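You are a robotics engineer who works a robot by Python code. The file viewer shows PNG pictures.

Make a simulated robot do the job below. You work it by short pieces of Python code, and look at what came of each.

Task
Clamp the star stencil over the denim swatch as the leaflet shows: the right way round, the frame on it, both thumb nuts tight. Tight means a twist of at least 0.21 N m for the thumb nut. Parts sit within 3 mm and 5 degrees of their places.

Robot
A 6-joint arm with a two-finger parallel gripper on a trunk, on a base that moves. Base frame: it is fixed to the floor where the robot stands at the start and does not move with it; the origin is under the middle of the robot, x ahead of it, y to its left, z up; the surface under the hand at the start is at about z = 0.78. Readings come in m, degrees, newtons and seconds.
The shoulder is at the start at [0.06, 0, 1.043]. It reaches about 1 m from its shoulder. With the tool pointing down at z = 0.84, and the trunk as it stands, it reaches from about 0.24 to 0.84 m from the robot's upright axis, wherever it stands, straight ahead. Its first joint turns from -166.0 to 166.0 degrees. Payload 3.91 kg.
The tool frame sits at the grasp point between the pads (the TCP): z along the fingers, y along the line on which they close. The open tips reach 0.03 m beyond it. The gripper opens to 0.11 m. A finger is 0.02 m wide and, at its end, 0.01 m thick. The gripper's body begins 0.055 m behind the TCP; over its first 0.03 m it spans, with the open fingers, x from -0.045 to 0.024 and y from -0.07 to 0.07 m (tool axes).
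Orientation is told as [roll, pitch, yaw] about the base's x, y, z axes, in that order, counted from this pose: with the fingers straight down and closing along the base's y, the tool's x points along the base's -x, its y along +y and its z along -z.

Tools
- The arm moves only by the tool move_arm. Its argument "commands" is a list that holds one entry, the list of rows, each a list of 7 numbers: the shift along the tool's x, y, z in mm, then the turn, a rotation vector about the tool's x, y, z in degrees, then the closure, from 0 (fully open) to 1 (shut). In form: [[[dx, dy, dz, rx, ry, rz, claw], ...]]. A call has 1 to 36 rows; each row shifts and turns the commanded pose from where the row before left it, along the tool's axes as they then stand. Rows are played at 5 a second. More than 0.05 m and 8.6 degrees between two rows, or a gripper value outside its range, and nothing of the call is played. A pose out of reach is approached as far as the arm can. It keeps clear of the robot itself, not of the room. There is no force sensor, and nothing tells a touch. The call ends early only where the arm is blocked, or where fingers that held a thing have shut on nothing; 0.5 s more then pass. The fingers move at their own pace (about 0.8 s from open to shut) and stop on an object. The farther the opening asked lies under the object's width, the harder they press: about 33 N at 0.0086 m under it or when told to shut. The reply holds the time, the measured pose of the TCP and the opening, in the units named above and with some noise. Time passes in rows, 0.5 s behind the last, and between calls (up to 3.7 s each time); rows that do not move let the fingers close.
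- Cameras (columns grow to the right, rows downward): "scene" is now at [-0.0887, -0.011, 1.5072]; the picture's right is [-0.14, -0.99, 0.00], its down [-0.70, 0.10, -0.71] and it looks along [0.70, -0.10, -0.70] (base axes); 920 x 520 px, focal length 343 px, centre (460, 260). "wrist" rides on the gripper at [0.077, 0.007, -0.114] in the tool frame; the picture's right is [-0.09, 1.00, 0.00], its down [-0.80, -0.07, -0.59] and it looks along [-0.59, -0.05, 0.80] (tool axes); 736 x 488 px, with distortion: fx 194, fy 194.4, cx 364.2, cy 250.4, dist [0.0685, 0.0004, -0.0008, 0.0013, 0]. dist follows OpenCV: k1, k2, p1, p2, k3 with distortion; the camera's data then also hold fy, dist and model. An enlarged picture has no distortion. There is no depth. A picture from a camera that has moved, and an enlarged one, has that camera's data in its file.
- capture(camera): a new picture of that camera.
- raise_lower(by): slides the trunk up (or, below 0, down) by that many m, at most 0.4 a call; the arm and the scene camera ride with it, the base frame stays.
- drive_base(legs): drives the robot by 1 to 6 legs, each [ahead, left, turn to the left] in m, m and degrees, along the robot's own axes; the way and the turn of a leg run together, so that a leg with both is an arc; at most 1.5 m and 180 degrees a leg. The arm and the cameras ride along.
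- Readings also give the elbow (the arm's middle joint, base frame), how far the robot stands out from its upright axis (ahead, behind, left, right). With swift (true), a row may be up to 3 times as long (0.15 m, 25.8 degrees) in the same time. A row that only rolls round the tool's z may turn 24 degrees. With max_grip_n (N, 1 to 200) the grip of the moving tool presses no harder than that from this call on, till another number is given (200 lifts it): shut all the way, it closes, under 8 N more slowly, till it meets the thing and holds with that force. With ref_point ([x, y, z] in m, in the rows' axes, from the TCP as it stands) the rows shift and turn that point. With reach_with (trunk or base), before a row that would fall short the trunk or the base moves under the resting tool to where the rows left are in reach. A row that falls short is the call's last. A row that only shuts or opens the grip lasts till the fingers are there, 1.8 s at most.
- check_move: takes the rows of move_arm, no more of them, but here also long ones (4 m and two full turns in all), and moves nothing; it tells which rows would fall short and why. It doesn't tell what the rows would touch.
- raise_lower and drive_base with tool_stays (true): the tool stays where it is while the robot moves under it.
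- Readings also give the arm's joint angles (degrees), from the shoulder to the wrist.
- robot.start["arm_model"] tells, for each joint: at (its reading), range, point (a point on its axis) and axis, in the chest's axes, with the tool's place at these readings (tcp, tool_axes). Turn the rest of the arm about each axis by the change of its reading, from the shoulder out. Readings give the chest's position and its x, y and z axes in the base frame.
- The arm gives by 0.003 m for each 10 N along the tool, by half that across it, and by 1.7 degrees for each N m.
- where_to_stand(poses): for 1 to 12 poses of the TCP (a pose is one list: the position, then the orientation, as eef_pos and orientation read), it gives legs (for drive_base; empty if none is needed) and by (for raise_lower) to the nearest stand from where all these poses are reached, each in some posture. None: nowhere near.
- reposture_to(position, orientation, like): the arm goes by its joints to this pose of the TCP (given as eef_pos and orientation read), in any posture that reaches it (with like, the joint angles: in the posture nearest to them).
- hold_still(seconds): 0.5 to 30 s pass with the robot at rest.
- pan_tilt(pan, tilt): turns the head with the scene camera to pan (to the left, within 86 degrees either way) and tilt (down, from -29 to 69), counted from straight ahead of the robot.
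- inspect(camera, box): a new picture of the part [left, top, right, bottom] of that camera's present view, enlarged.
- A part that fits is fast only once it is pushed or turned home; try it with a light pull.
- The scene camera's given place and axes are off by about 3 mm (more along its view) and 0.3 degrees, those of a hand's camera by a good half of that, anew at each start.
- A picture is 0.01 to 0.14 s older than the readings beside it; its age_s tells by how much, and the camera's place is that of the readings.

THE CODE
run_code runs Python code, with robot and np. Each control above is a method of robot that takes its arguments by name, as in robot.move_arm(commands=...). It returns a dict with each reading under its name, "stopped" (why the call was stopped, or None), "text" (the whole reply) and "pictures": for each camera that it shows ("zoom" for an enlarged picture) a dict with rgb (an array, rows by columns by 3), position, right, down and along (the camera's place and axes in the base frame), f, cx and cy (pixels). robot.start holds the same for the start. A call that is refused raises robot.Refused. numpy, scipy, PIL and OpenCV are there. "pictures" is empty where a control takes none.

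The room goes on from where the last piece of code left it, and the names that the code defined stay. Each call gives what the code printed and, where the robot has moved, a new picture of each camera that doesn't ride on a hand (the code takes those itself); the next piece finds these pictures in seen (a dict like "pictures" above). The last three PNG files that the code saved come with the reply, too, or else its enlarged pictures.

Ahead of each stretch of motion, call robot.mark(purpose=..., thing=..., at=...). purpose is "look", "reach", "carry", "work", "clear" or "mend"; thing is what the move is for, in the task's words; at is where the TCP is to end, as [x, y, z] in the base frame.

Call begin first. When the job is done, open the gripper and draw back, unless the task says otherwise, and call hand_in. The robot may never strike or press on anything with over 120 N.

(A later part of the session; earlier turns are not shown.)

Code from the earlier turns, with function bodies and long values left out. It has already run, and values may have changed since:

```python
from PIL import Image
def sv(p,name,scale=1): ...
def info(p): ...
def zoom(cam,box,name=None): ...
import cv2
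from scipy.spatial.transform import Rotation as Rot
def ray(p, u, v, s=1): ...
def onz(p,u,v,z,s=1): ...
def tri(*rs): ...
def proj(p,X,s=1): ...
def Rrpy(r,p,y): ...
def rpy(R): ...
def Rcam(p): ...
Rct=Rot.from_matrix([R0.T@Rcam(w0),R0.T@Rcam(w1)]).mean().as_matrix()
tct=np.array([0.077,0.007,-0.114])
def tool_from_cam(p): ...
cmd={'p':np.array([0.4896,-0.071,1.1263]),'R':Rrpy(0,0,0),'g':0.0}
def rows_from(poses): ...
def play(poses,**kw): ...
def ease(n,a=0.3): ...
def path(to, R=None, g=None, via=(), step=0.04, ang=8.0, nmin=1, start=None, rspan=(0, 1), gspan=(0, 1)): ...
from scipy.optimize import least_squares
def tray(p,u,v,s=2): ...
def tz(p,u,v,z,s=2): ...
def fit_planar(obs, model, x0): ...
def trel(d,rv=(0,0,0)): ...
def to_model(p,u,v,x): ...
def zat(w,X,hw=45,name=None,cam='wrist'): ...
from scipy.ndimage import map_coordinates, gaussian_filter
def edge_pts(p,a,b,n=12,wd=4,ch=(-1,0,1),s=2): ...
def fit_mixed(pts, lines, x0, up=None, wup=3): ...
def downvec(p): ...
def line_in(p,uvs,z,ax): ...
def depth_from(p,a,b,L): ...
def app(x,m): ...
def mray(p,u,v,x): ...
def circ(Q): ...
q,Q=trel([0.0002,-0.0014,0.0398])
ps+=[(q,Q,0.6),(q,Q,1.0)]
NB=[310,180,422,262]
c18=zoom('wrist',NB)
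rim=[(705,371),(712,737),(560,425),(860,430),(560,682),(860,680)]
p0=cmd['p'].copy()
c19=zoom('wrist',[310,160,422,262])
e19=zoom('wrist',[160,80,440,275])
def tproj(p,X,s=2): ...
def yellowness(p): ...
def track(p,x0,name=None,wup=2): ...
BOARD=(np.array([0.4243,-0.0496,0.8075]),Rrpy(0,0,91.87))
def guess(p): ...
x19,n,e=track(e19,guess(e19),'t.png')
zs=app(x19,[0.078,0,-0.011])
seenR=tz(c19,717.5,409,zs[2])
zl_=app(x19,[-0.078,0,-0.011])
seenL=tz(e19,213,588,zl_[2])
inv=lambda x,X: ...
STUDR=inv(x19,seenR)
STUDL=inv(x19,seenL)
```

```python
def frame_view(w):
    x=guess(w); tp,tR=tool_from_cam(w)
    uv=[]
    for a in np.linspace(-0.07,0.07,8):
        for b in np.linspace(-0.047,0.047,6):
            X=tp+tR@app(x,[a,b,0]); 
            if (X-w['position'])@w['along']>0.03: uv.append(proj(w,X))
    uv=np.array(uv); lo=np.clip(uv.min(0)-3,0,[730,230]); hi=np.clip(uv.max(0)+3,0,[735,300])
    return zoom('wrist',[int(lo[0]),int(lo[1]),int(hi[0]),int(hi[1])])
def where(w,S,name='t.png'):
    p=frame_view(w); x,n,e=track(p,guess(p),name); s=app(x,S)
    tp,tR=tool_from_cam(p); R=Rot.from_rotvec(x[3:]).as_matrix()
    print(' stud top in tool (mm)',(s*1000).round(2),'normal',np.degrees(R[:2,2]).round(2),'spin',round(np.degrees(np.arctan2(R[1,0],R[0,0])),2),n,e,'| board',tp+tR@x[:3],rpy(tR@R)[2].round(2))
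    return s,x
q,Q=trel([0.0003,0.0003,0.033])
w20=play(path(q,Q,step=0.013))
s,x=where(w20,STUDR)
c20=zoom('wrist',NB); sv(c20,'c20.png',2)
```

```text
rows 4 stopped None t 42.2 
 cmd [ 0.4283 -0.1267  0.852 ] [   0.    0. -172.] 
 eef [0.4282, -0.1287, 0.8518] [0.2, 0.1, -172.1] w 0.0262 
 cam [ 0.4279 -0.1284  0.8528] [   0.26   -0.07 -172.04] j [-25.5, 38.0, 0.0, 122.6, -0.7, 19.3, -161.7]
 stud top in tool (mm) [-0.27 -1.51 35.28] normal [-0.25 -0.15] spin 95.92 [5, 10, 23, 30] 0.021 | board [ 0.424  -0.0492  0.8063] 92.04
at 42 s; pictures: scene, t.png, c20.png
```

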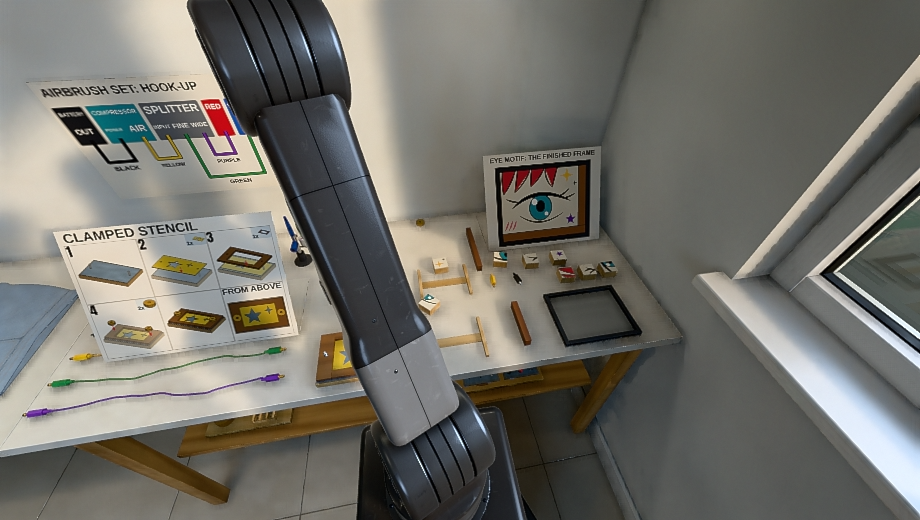

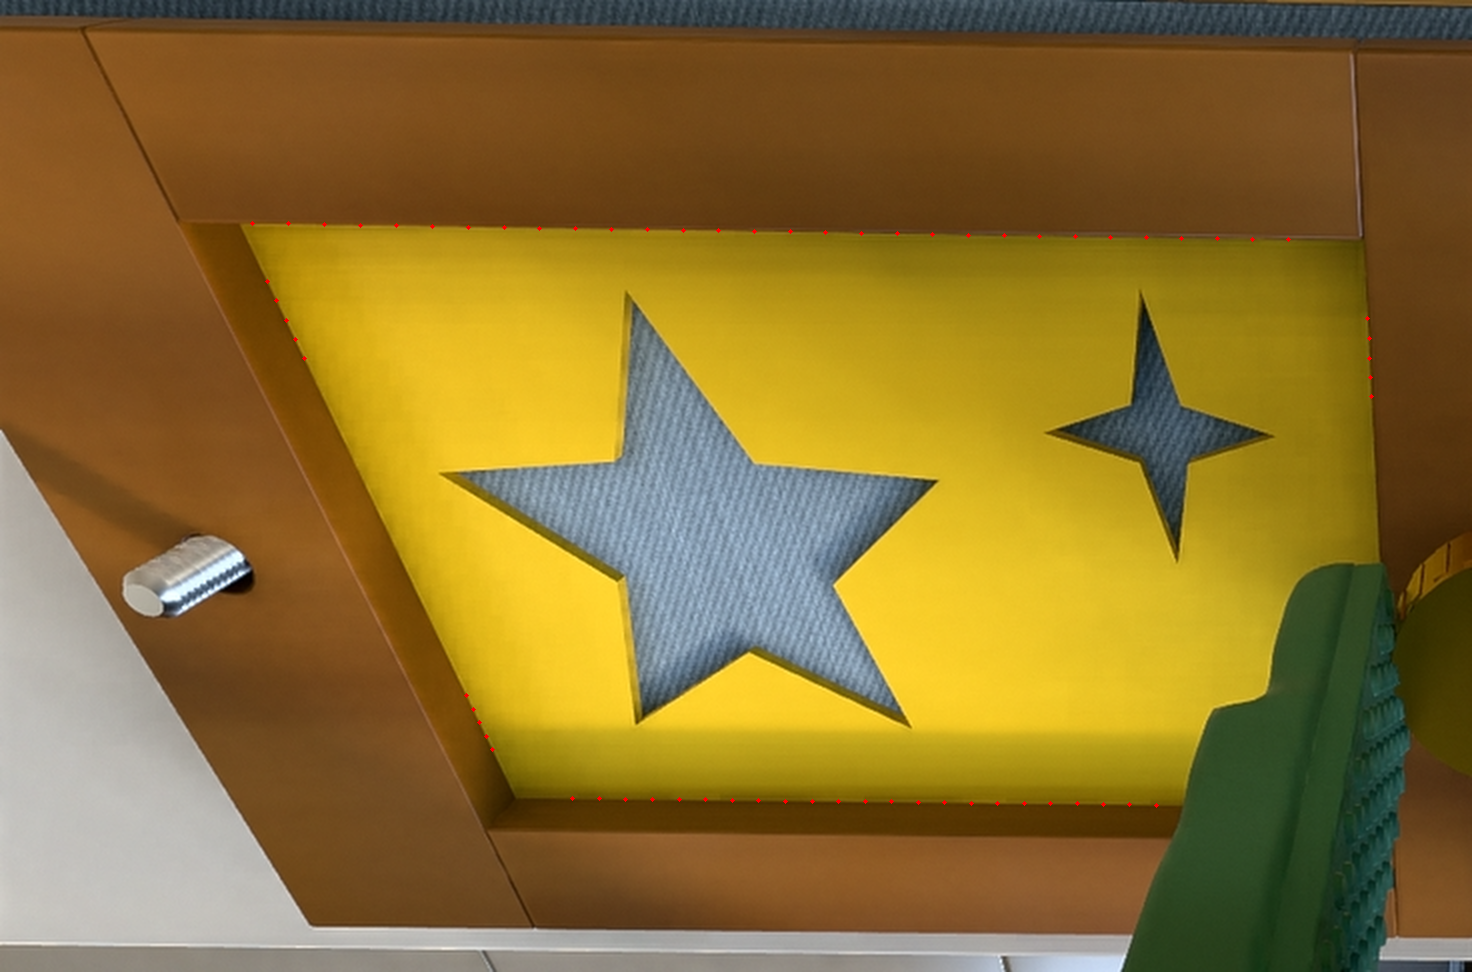

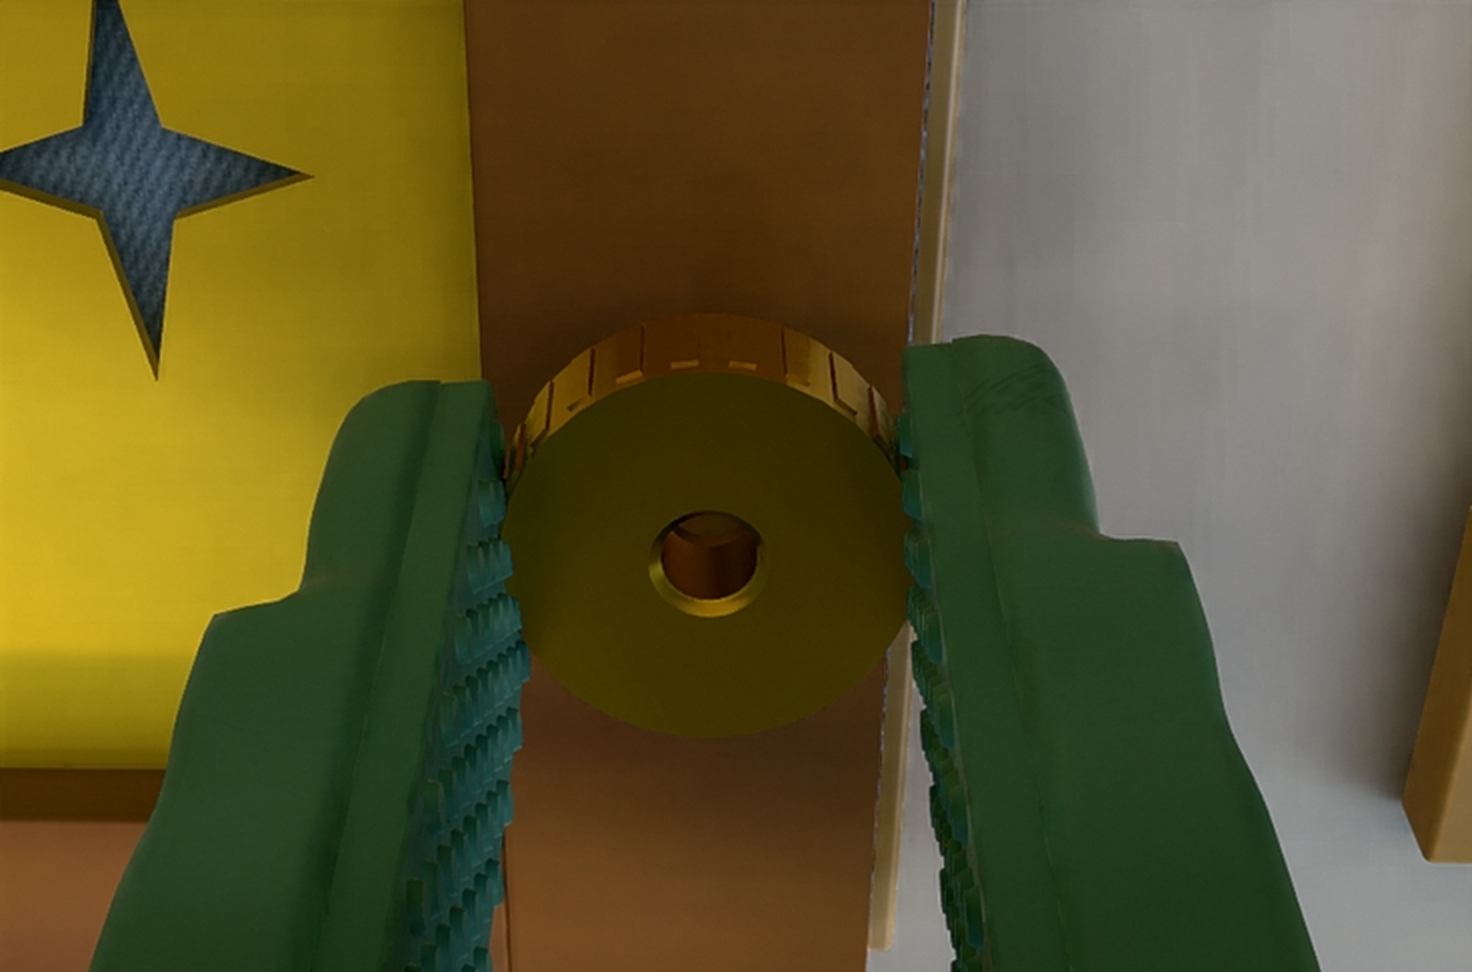

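```python
q,Q=trel([0.0,-0.0004,0.004])
w21=play([(trel([0,-0.0004,0.0005])[0],Q,1.0),(trel([0,-0.0004,0.0015])[0],Q,1.0),(trel([0,-0.0004,0.003])[0],Q,1.0),(q,Q,1.0)])
s,x=where(w21,STUDR,None)
c21=zoom('wrist',NB); sv(c21,'c21.png',2)
```

```text
rows 4 stopped None t 43.4 
 cmd [ 0.4283 -0.1263  0.848 ] [   0.    0. -172.] 
 eef [0.4284, -0.128, 0.8473] [0.2, 0.1, -172.1] w 0.0262 
 cam [ 0.4259 -0.1279  0.8493] [   0.33    0.19 -172.04] j [-25.8, 38.7, 0.0, 122.7, -0.8, 18.5, -161.3]
 stud top in tool (mm) [ 0.09 -0.2  31.55] normal [-0.28 -0.19] spin 95.96 [5, 10, 23, 30] 0.03 | board [ 0.4228 -0.0499  0.8066] 92.0
at 43 s; pictures: scene, c21.png
```

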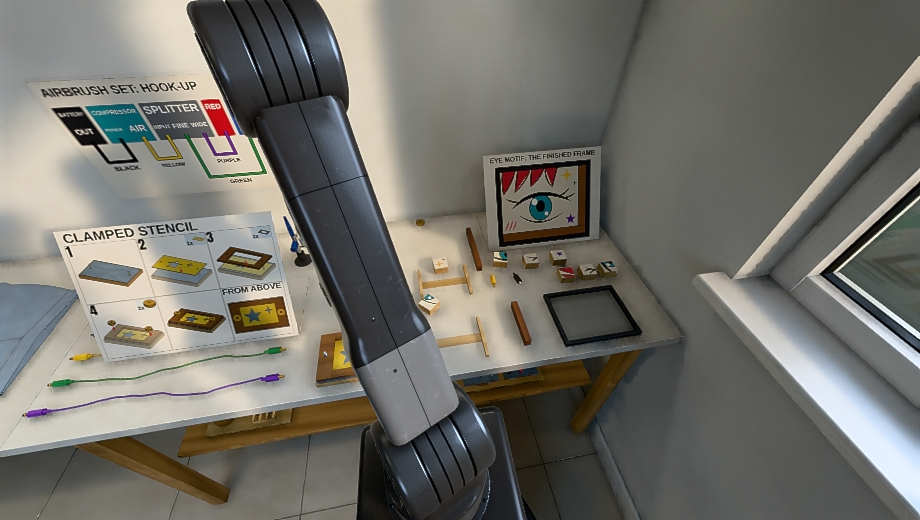

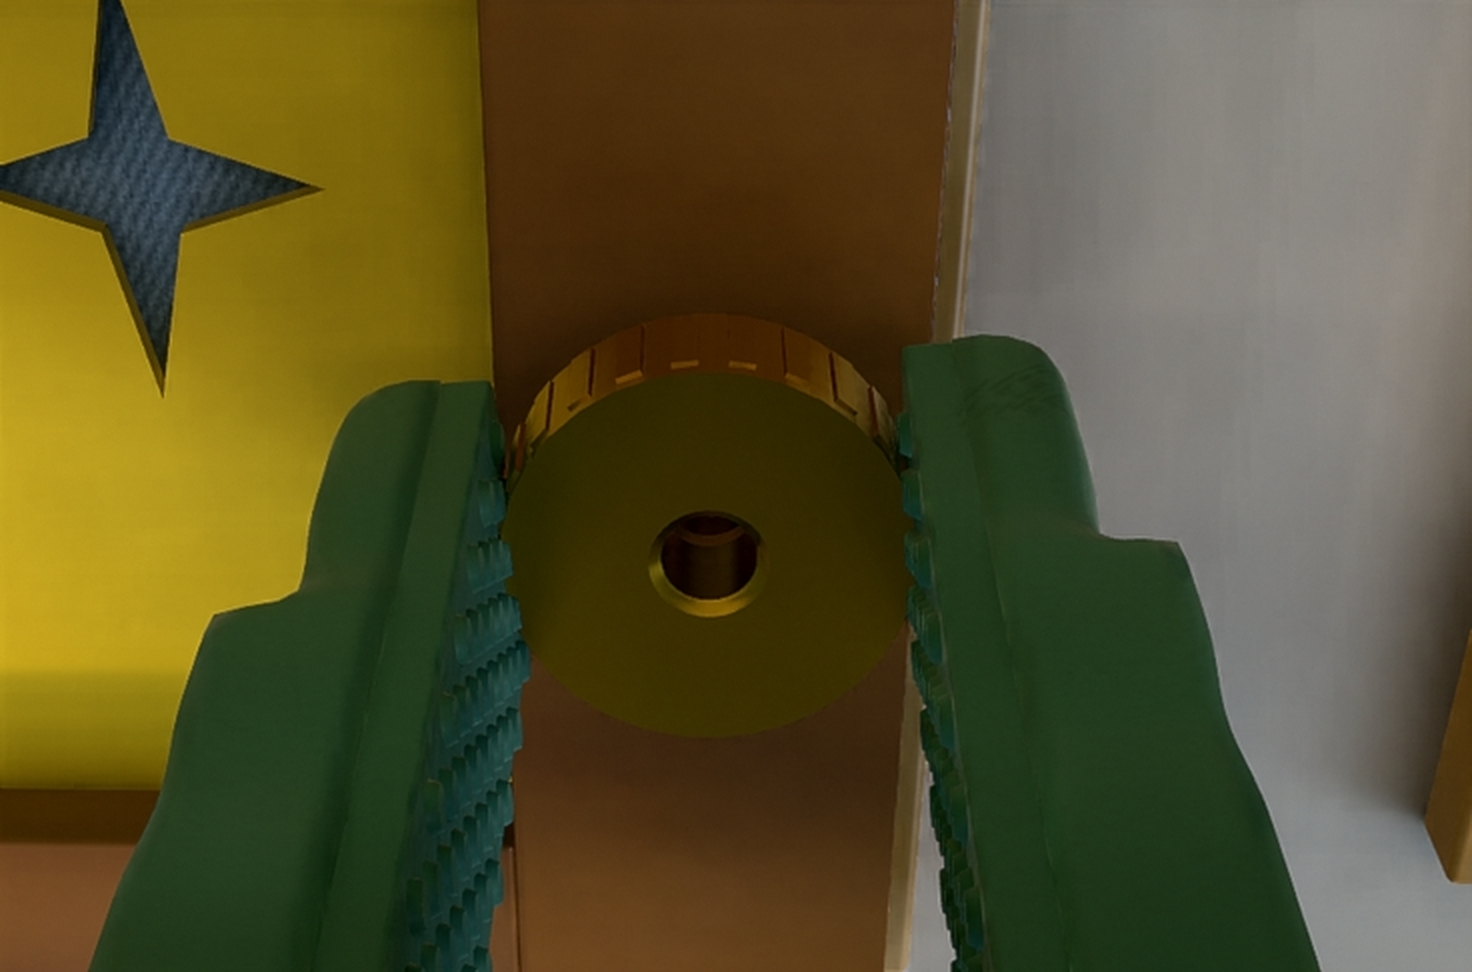

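```python
robot.mark(purpose='work',thing='thumb nut',at=[0.428,-0.126,0.839])
q,Q=trel([0.0002,0.0,0.003])
w22=play(path(q,Q,nmin=2))
s,x=where(w22,STUDR,None)
c22=zoom('wrist',NB); sv(c22,'c22.png',2)
```

```text
rows 2 stopped None t 44.1 
 cmd [ 0.4285 -0.1262  0.845 ] [   0.    0. -172.] 
 eef [0.4288, -0.128, 0.8449] [0.3, 0.1, -172.1] w 0.0262 
 cam [ 0.4273 -0.1284  0.8458] [   0.24   -0.   -172.05] j [-25.8, 39.2, 0.0, 122.6, -0.9, 18.1, -161.3]
 stud top in tool (mm) [-0.42 -0.42 28.94] normal [-0.25 -0.11] spin 95.92 [5, 10, 23, 30] 0.022 | board [ 0.4235 -0.0502  0.8056] 92.03
at 44 s; pictures: scene, c22.png
```

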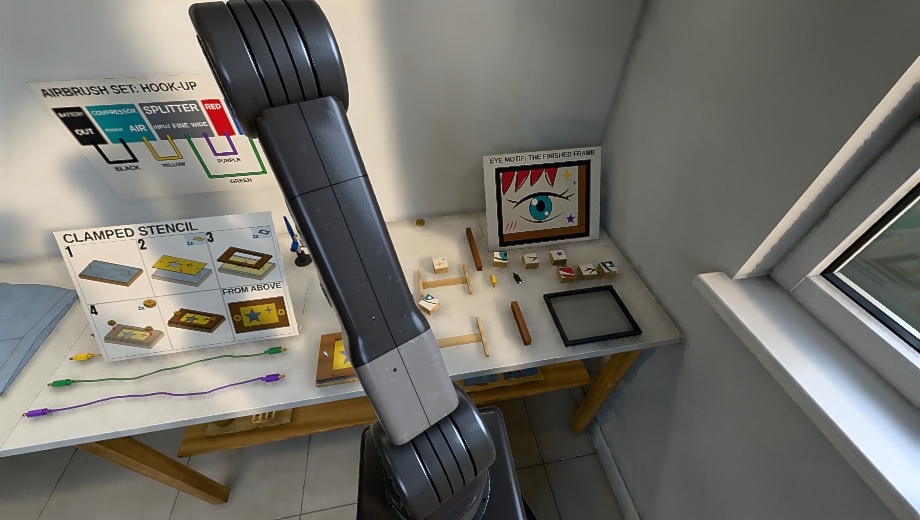

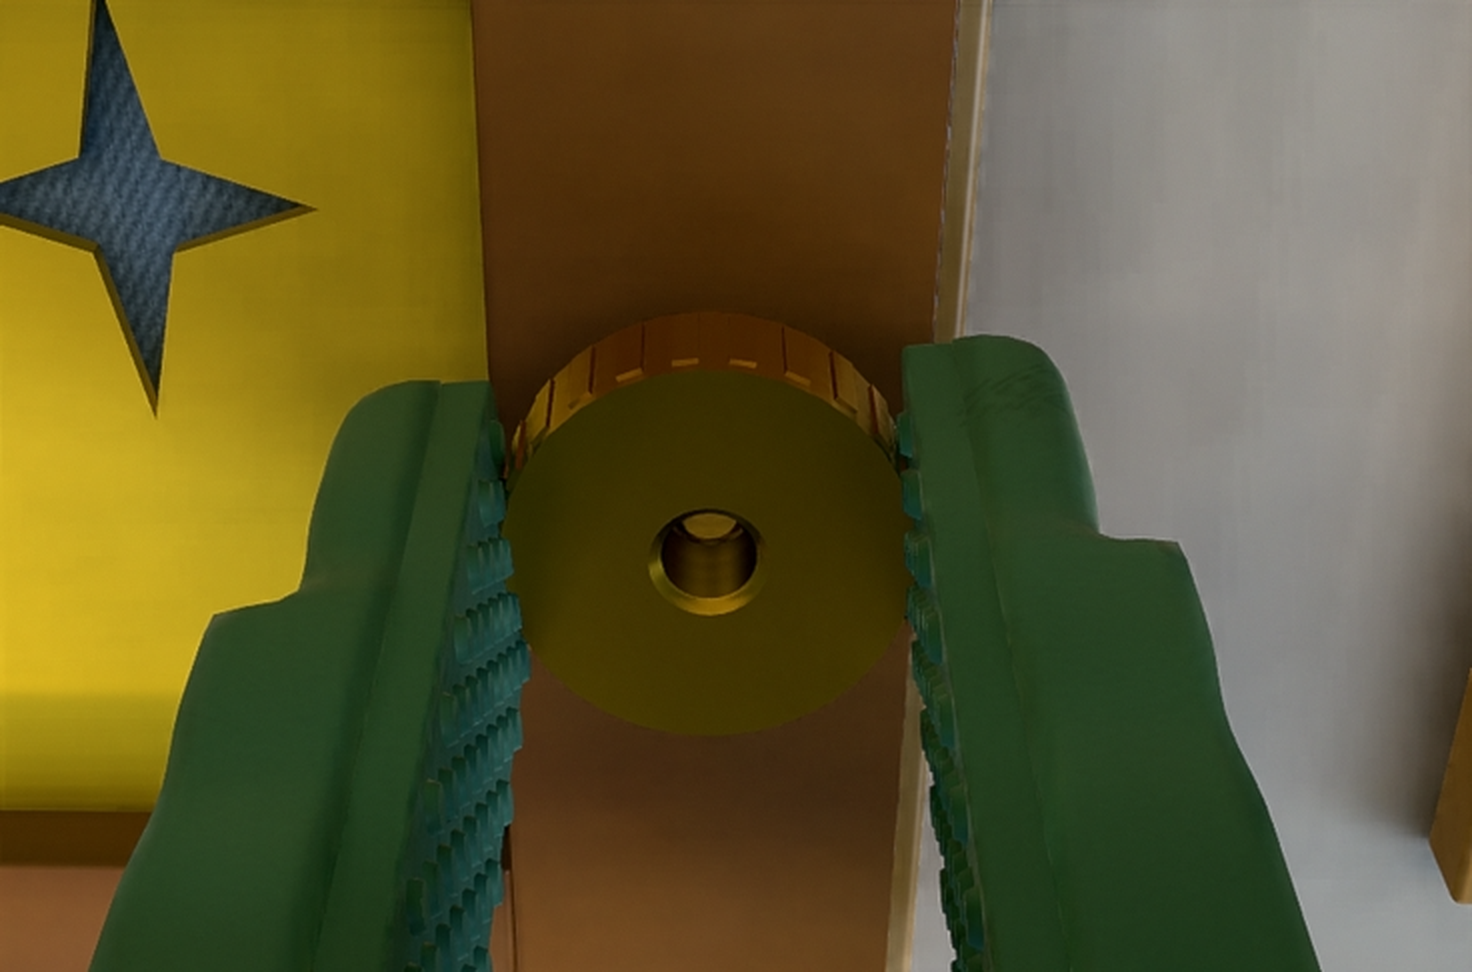

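```python
q,Q=trel([0.0,0.0,0.0015])
w23=play([(q,Q,1.0)])
s,x=where(w23,STUDR,None)
c23=zoom('wrist',NB); sv(c23,'c23.png',2)
```

```text
rows 1 stopped None t 44.4 
 cmd [ 0.4285 -0.1262  0.8435] [   0.    0. -172.] 
 eef [0.4288, -0.128, 0.8449] [0.2, 0.1, -172.1] w 0.0262 
 cam [ 0.4273 -0.1285  0.8457] [   0.17    0.05 -172.02] j [-25.7, 39.2, 0.0, 122.6, -0.8, 18.0, -161.5]
 stud top in tool (mm) [-0.38 -0.41 28.84] normal [-0.26 -0.12] spin 95.96 [5, 10, 23, 30] 0.022 | board [ 0.4235 -0.0502  0.8058] 92.02
at 44 s; pictures: scene, c23.png
```

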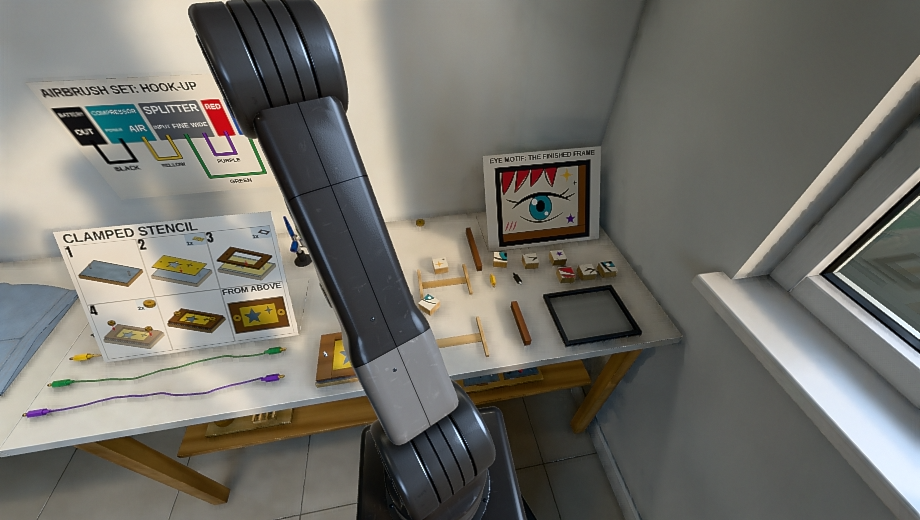

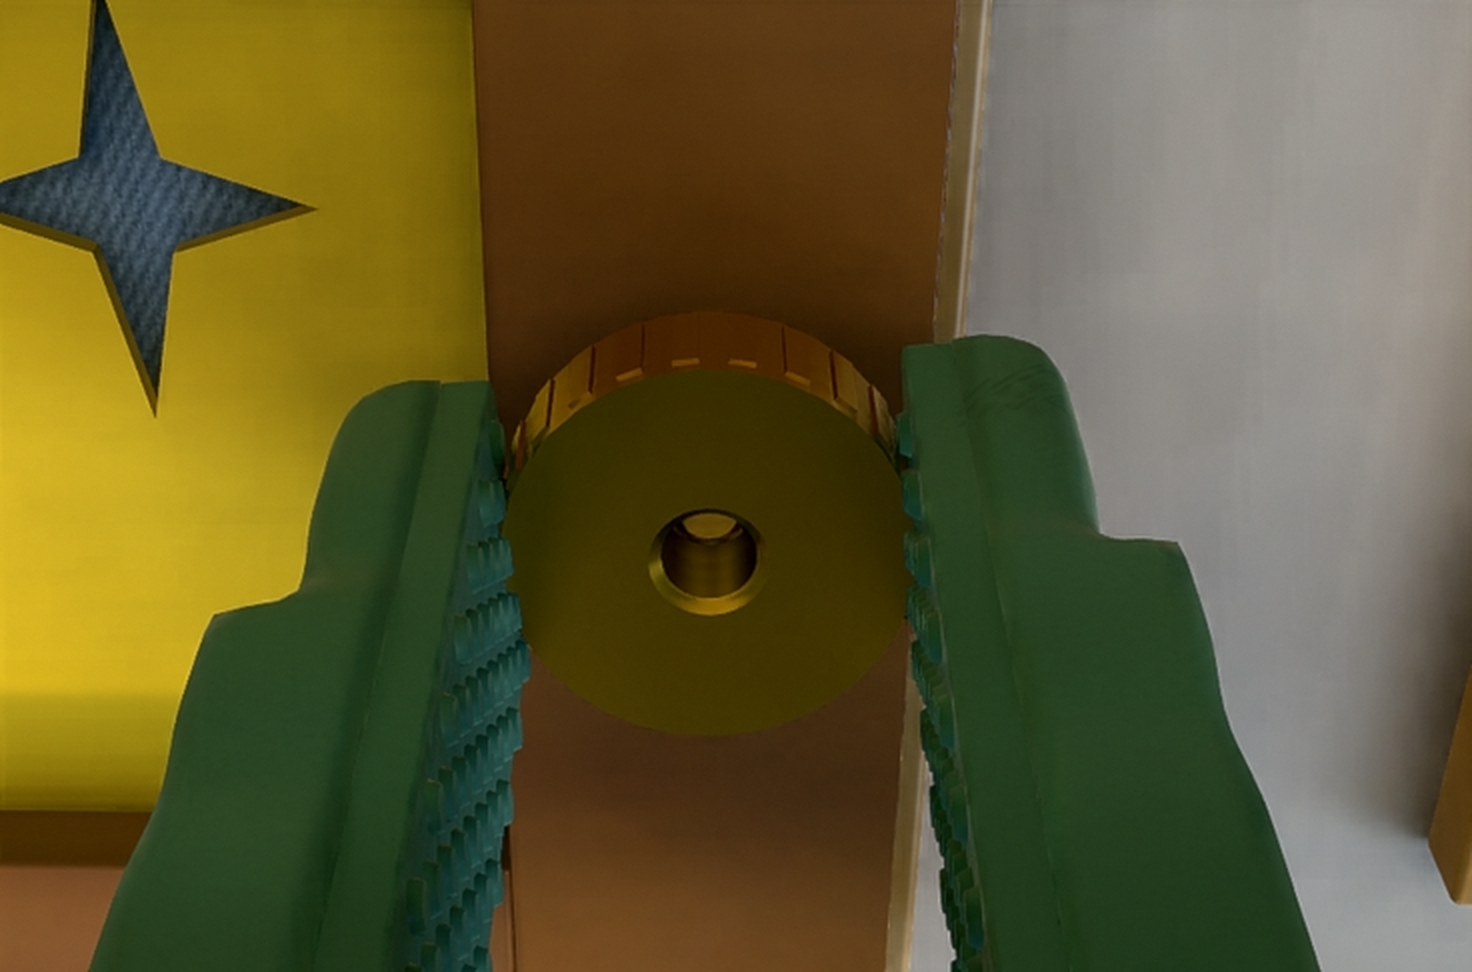

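```python
def spin(deg,dz=0.0,g=1.0,n=None,start=None):
    p,R,_=start if start else (cmd['p'],cmd['R'],cmd['g'])
    n=n or int(np.ceil(abs(deg)/23.8))
    return [(p+R@np.array([0,0,dz*i/n]),R@Rot.from_rotvec([0,0,deg*i/n],degrees=True).as_matrix(),g) for i in range(1,n+1)]
_rf=rows_from
def rows_from(poses): return [[0.0 if abs(x)<1e-7 else round(x,5) for x in r] for r in _rf(poses)]
def lag(x):
    R=Rot.from_rotvec(x[3:]).as_matrix(); sp=np.degrees(np.arctan2(R[1,0],R[0,0]))
    return round((sp+92.0-rpy(cmd['R'])[2]+180)%360-180,2)
try:
    w24=play(spin(165,0.0006),max_grip_n=15)
except robot.Refused as ex:
    print('refused',ex); w24=play(spin(165,0),max_grip_n=15)
s,x=where(w24,STUDR); print('lag',lag(x))
c24=zoom('wrist',NB); sv(c24,'c24.png',2)
```

```text
rows 7 stopped None t 46.2 
 cmd [ 0.4285 -0.1262  0.8429] [ 0.  0. 23.] 
 eef [0.427, -0.1285, 0.8429] [0.0, 0.1, 23.3] w 0.0267 
 cam [ 0.4252 -0.1273  0.8449] [ 0.08 -0.04 23.27] j [-25.6, 39.3, 0.0, 122.5, 0.0, 18.2, 2.2]
 stud top in tool (mm) [-0.23 -0.72 27.97] normal [-0.01 -0.12] spin -68.46 [10, 5, 29, 7] 0.02 | board [ 0.4228 -0.0499  0.8059] 91.73
lag 0.54
at 46 s; pictures: scene, t.png, c24.png
```

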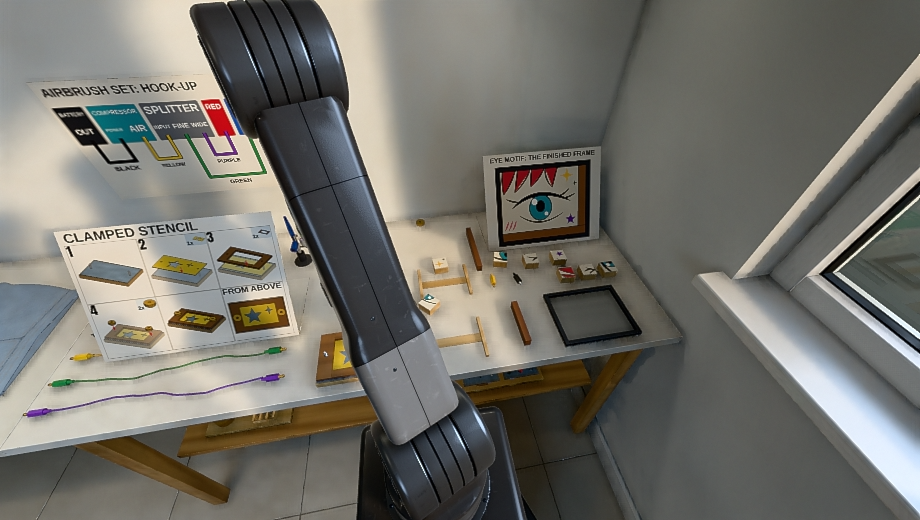

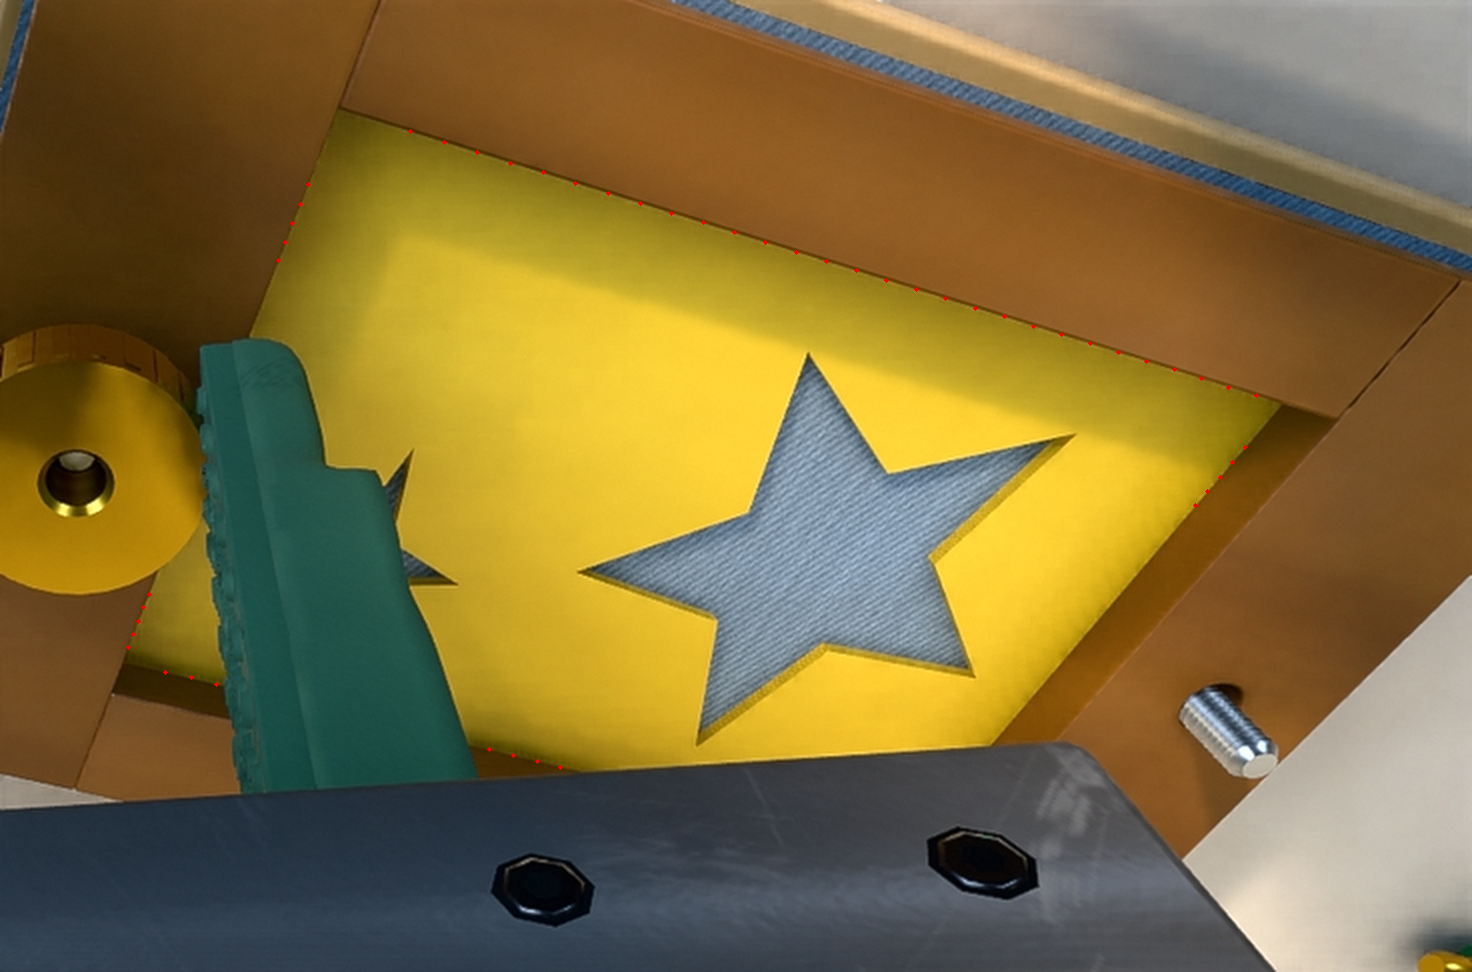

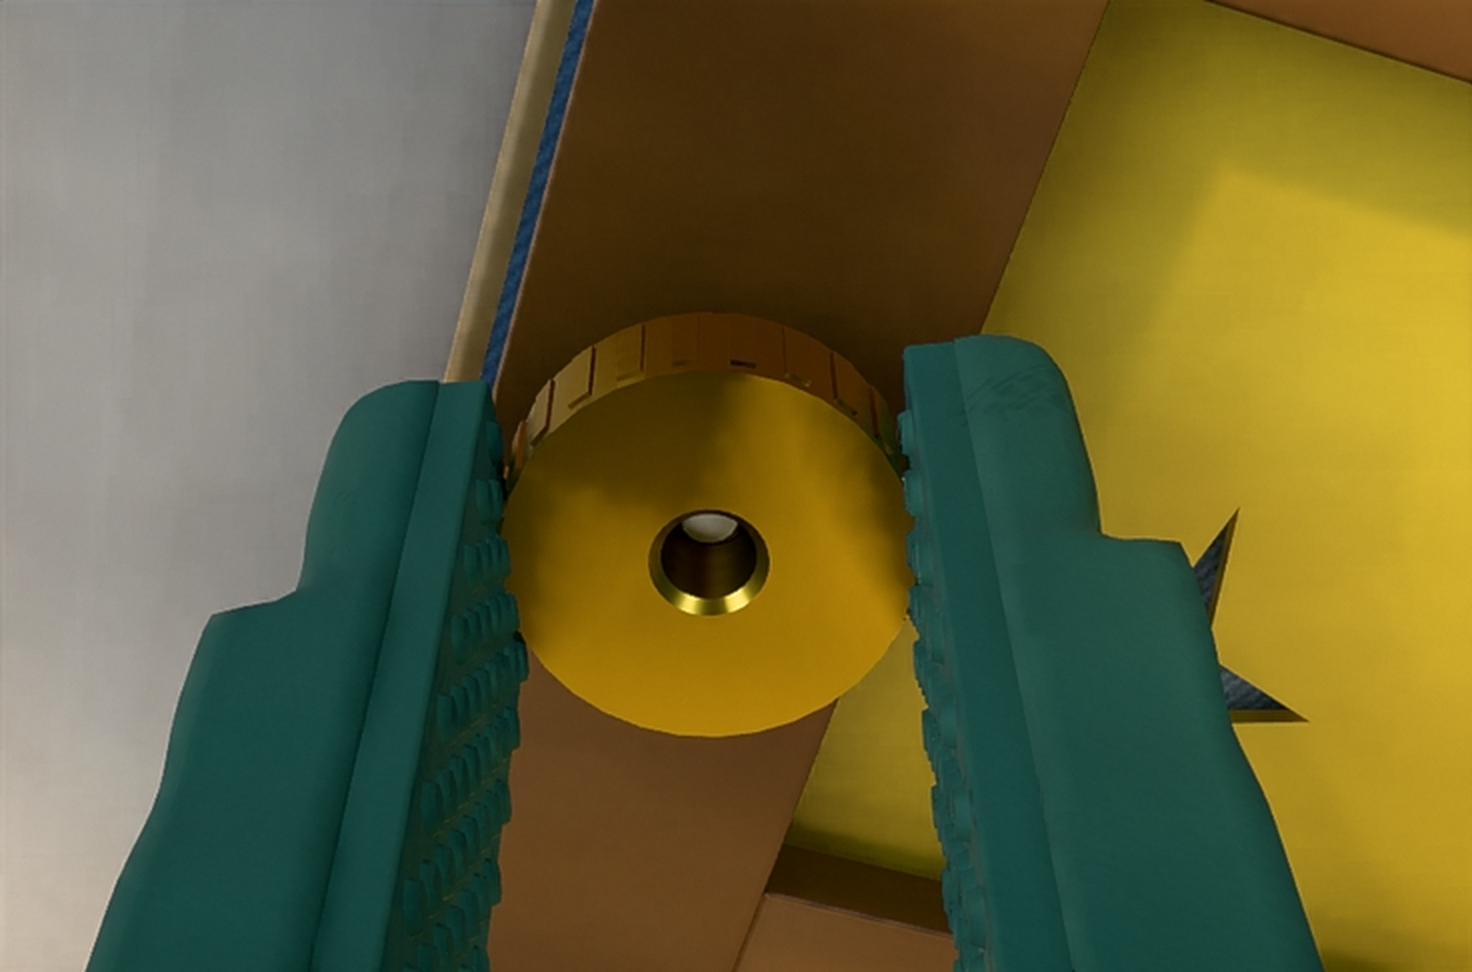

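```python
w25=play(spin(165,0.0004))
s,x=where(w25,STUDR); print('lag',lag(x))
c25=zoom('wrist',NB); sv(c25,'c25.png',2)
```

```text
rows 7 stopped None t 48.1 
 cmd [ 0.4285 -0.1262  0.8425] [   0.    0. -142.] 
 eef [0.4285, -0.1287, 0.8434] [-0.3, -0.1, -141.8] w 0.0267 
 cam [ 0.4277 -0.1274  0.8441] [  -0.27   -0.11 -141.73] j [-25.3, 39.5, 0.0, 122.1, 1.1, 18.6, 166.1]
 stud top in tool (mm) [-0.68 -0.24 28.06] normal [0.13 0.28] spin 126.35 [5, 10, 29, 30] 0.027 | board [ 0.4237 -0.0496  0.805 ] 91.92
lag 0.35
at 48 s; pictures: scene, t.png, c25.png
```

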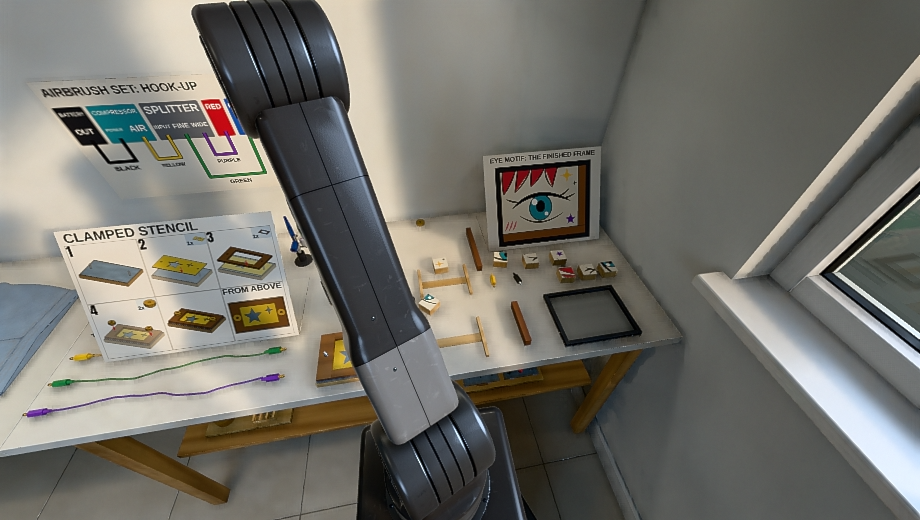

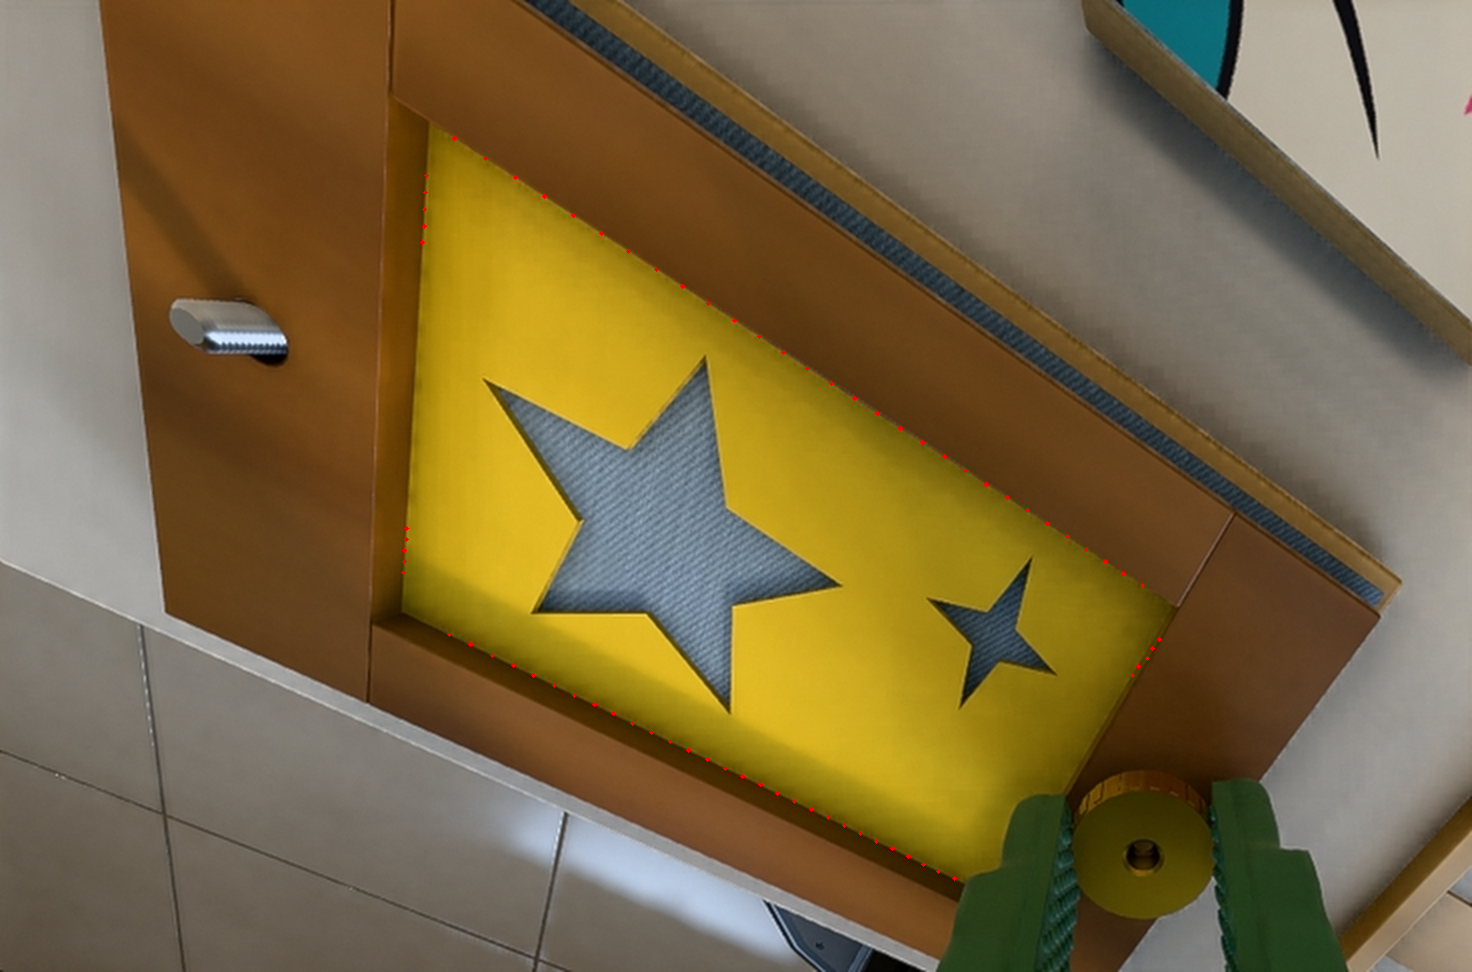

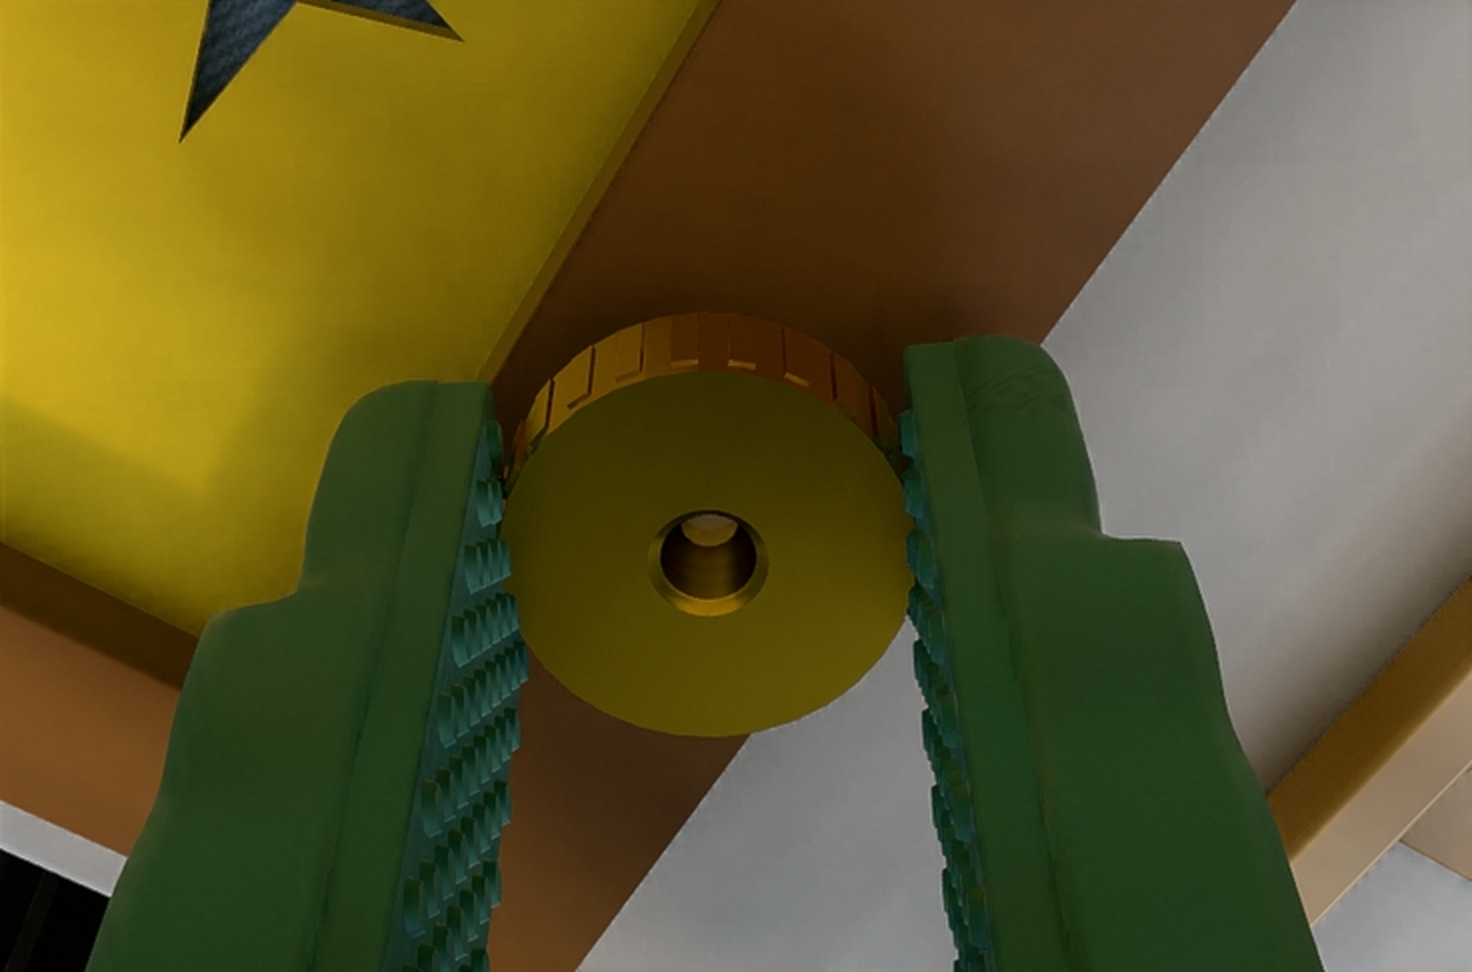

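```python
GO=0.67
q,Q=trel([0,0,-0.0021])
ps=[(q,Q,1.0),(q,Q,GO)]; ps+=spin(-332,0,GO,start=ps[-1])
w26=play(ps)
s,x=where(w26,STUDR,None); print('lag',lag(x))
c26=zoom('wrist',NB); sv(c26,'c26.png',2)
```

```text
rows 16 stopped None t 52.2 
 cmd [ 0.4285 -0.1262  0.8446] [   0.    0. -170.] 
 eef [0.4283, -0.1273, 0.8433] [0.0, -0.3, -170.0] w 0.0369 
 cam [ 0.4267 -0.1284  0.8457] [   0.28   -0.39 -169.99] j [-25.5, 39.5, 0.0, 122.3, -0.1, 18.5, -164.4]
 stud top in tool (mm) [ 0.15 -0.85 27.9 ] normal [ 0.1  -0.08] spin 98.08 [10, 10, 22, 30] 0.02 | board [ 0.4233 -0.0497  0.8065] 91.92
lag 0.08
at 52 s; pictures: scene, c26.png
```

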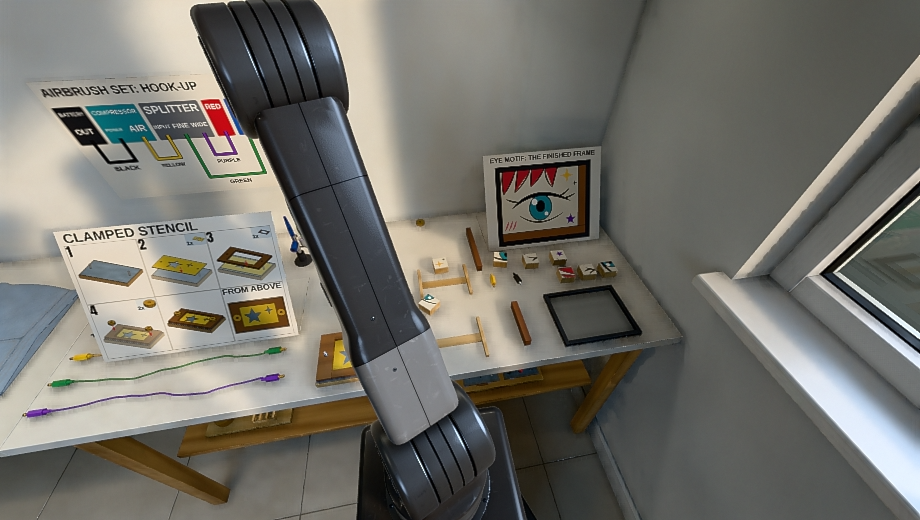

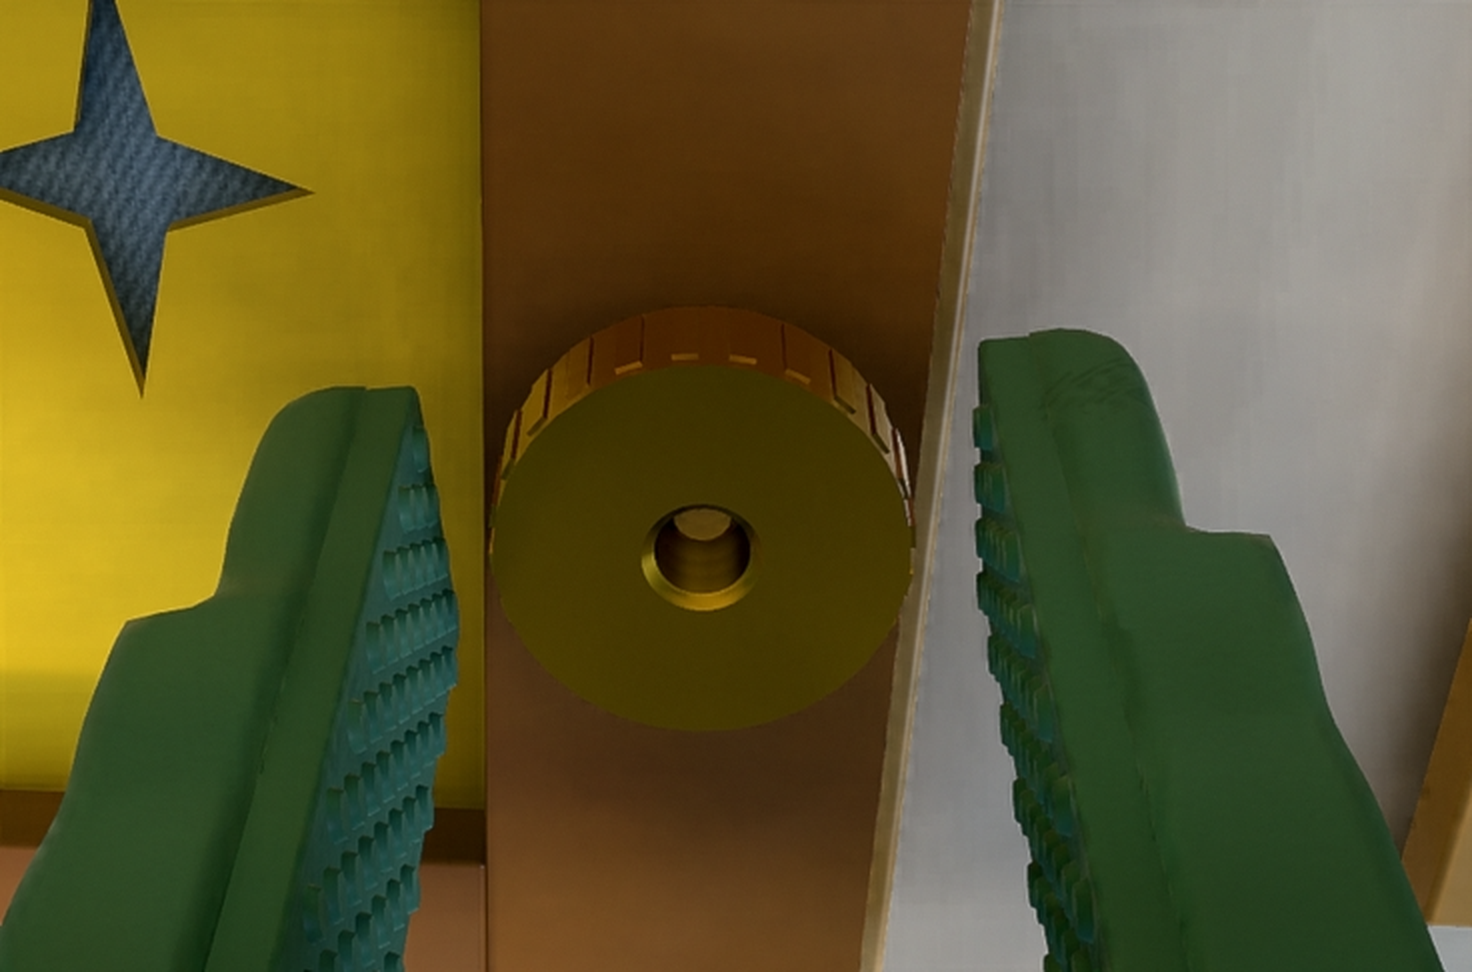

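```python
def turn(S,deg=332,pre=None,name=None):
    ps=[]
    q,Q=cmd['p'],cmd['R']
    if pre is not None: q,Q=trel(pre); ps.append((q,Q,cmd['g']))
    ps.append((q,Q,1.0)); ps+=spin(deg,0.001*deg/360,1.0,start=ps[-1])
    w=play(ps); s,x=where(w,S,None); print(' lag',lag(x))
    c=zoom('wrist',NB)
    if name: sv(c,name,1.5)
    return c
def rewind(S,deg=332,name=None):
    ps=[(cmd['p'],cmd['R'],GO)]; ps+=spin(-deg,0,GO,start=ps[-1])
    w=play(ps); s,x=where(w,S,None); print(' lag',lag(x))
    c=zoom('wrist',NB)
    if name: sv(c,name,1.5)
    return c
cA=turn(STUDR,pre=[0.0003,-0.0001,0],name='cA.png')
cB=rewind(STUDR,name='cB.png')
cC=turn(STUDR,name='cC.png')
```

```text
rows 16 stopped None t 57.2 
 cmd [ 0.4288 -0.1261  0.8437] [   0.    0. -142.] 
 eef [0.4293, -0.1283, 0.8417] [-0.1, -0.2, -142.0] w 0.0266 
 cam [ 0.4269 -0.1276  0.8442] [  -0.08   -0.18 -141.95] j [-25.5, 39.6, 0.0, 122.3, 0.2, 18.3, 167.4]
 stud top in tool (mm) [-0.37 -0.32 27.14] normal [0.23 0.08] spin 126.08 [5, 10, 29, 30] 0.027 | board [ 0.423  -0.0496  0.8061] 91.98
 lag 0.08
rows 15 stopped None t 61.1 
 cmd [ 0.4288 -0.1261  0.8437] [   0.    0. -170.] 
 eef [0.4294, -0.1284, 0.8415] [0.2, 0.1, -169.8] w 0.0366 
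 cam [ 0.4273 -0.1269  0.8444] [   0.27    0.05 -169.69] j [-25.7, 39.7, 0.0, 122.6, -0.8, 17.7, -163.8]
 stud top in tool (mm) [-0.62 -0.41 26.62] normal [-0.21 -0.19] spin 98.31 [10, 10, 22, 30] 0.023 | board [ 0.4233 -0.0488  0.8066] 92.0
 lag 0.31
rows 15 stopped None t 65.4 
 cmd [ 0.4288 -0.1261  0.8428] [   0.    0. -142.] 
 eef [0.4279, -0.127, 0.8409] [-0.3, 0.0, -142.0] w 0.0265 
 cam [ 0.4281 -0.1277  0.842 ] [  -0.18   -0.06 -142.11] j [-25.3, 40.0, 0.0, 122.2, 1.0, 17.8, 166.5]
 stud top in tool (mm) [-0.84  0.02 25.13] normal [0.28 0.23] spin 126.06 [5, 10, 29, 30] 0.051 | board [ 0.4244 -0.0501  0.806 ] 91.83
 lag 0.06
at 65 s; pictures: scene, cA.png, cB.png, cC.png
```

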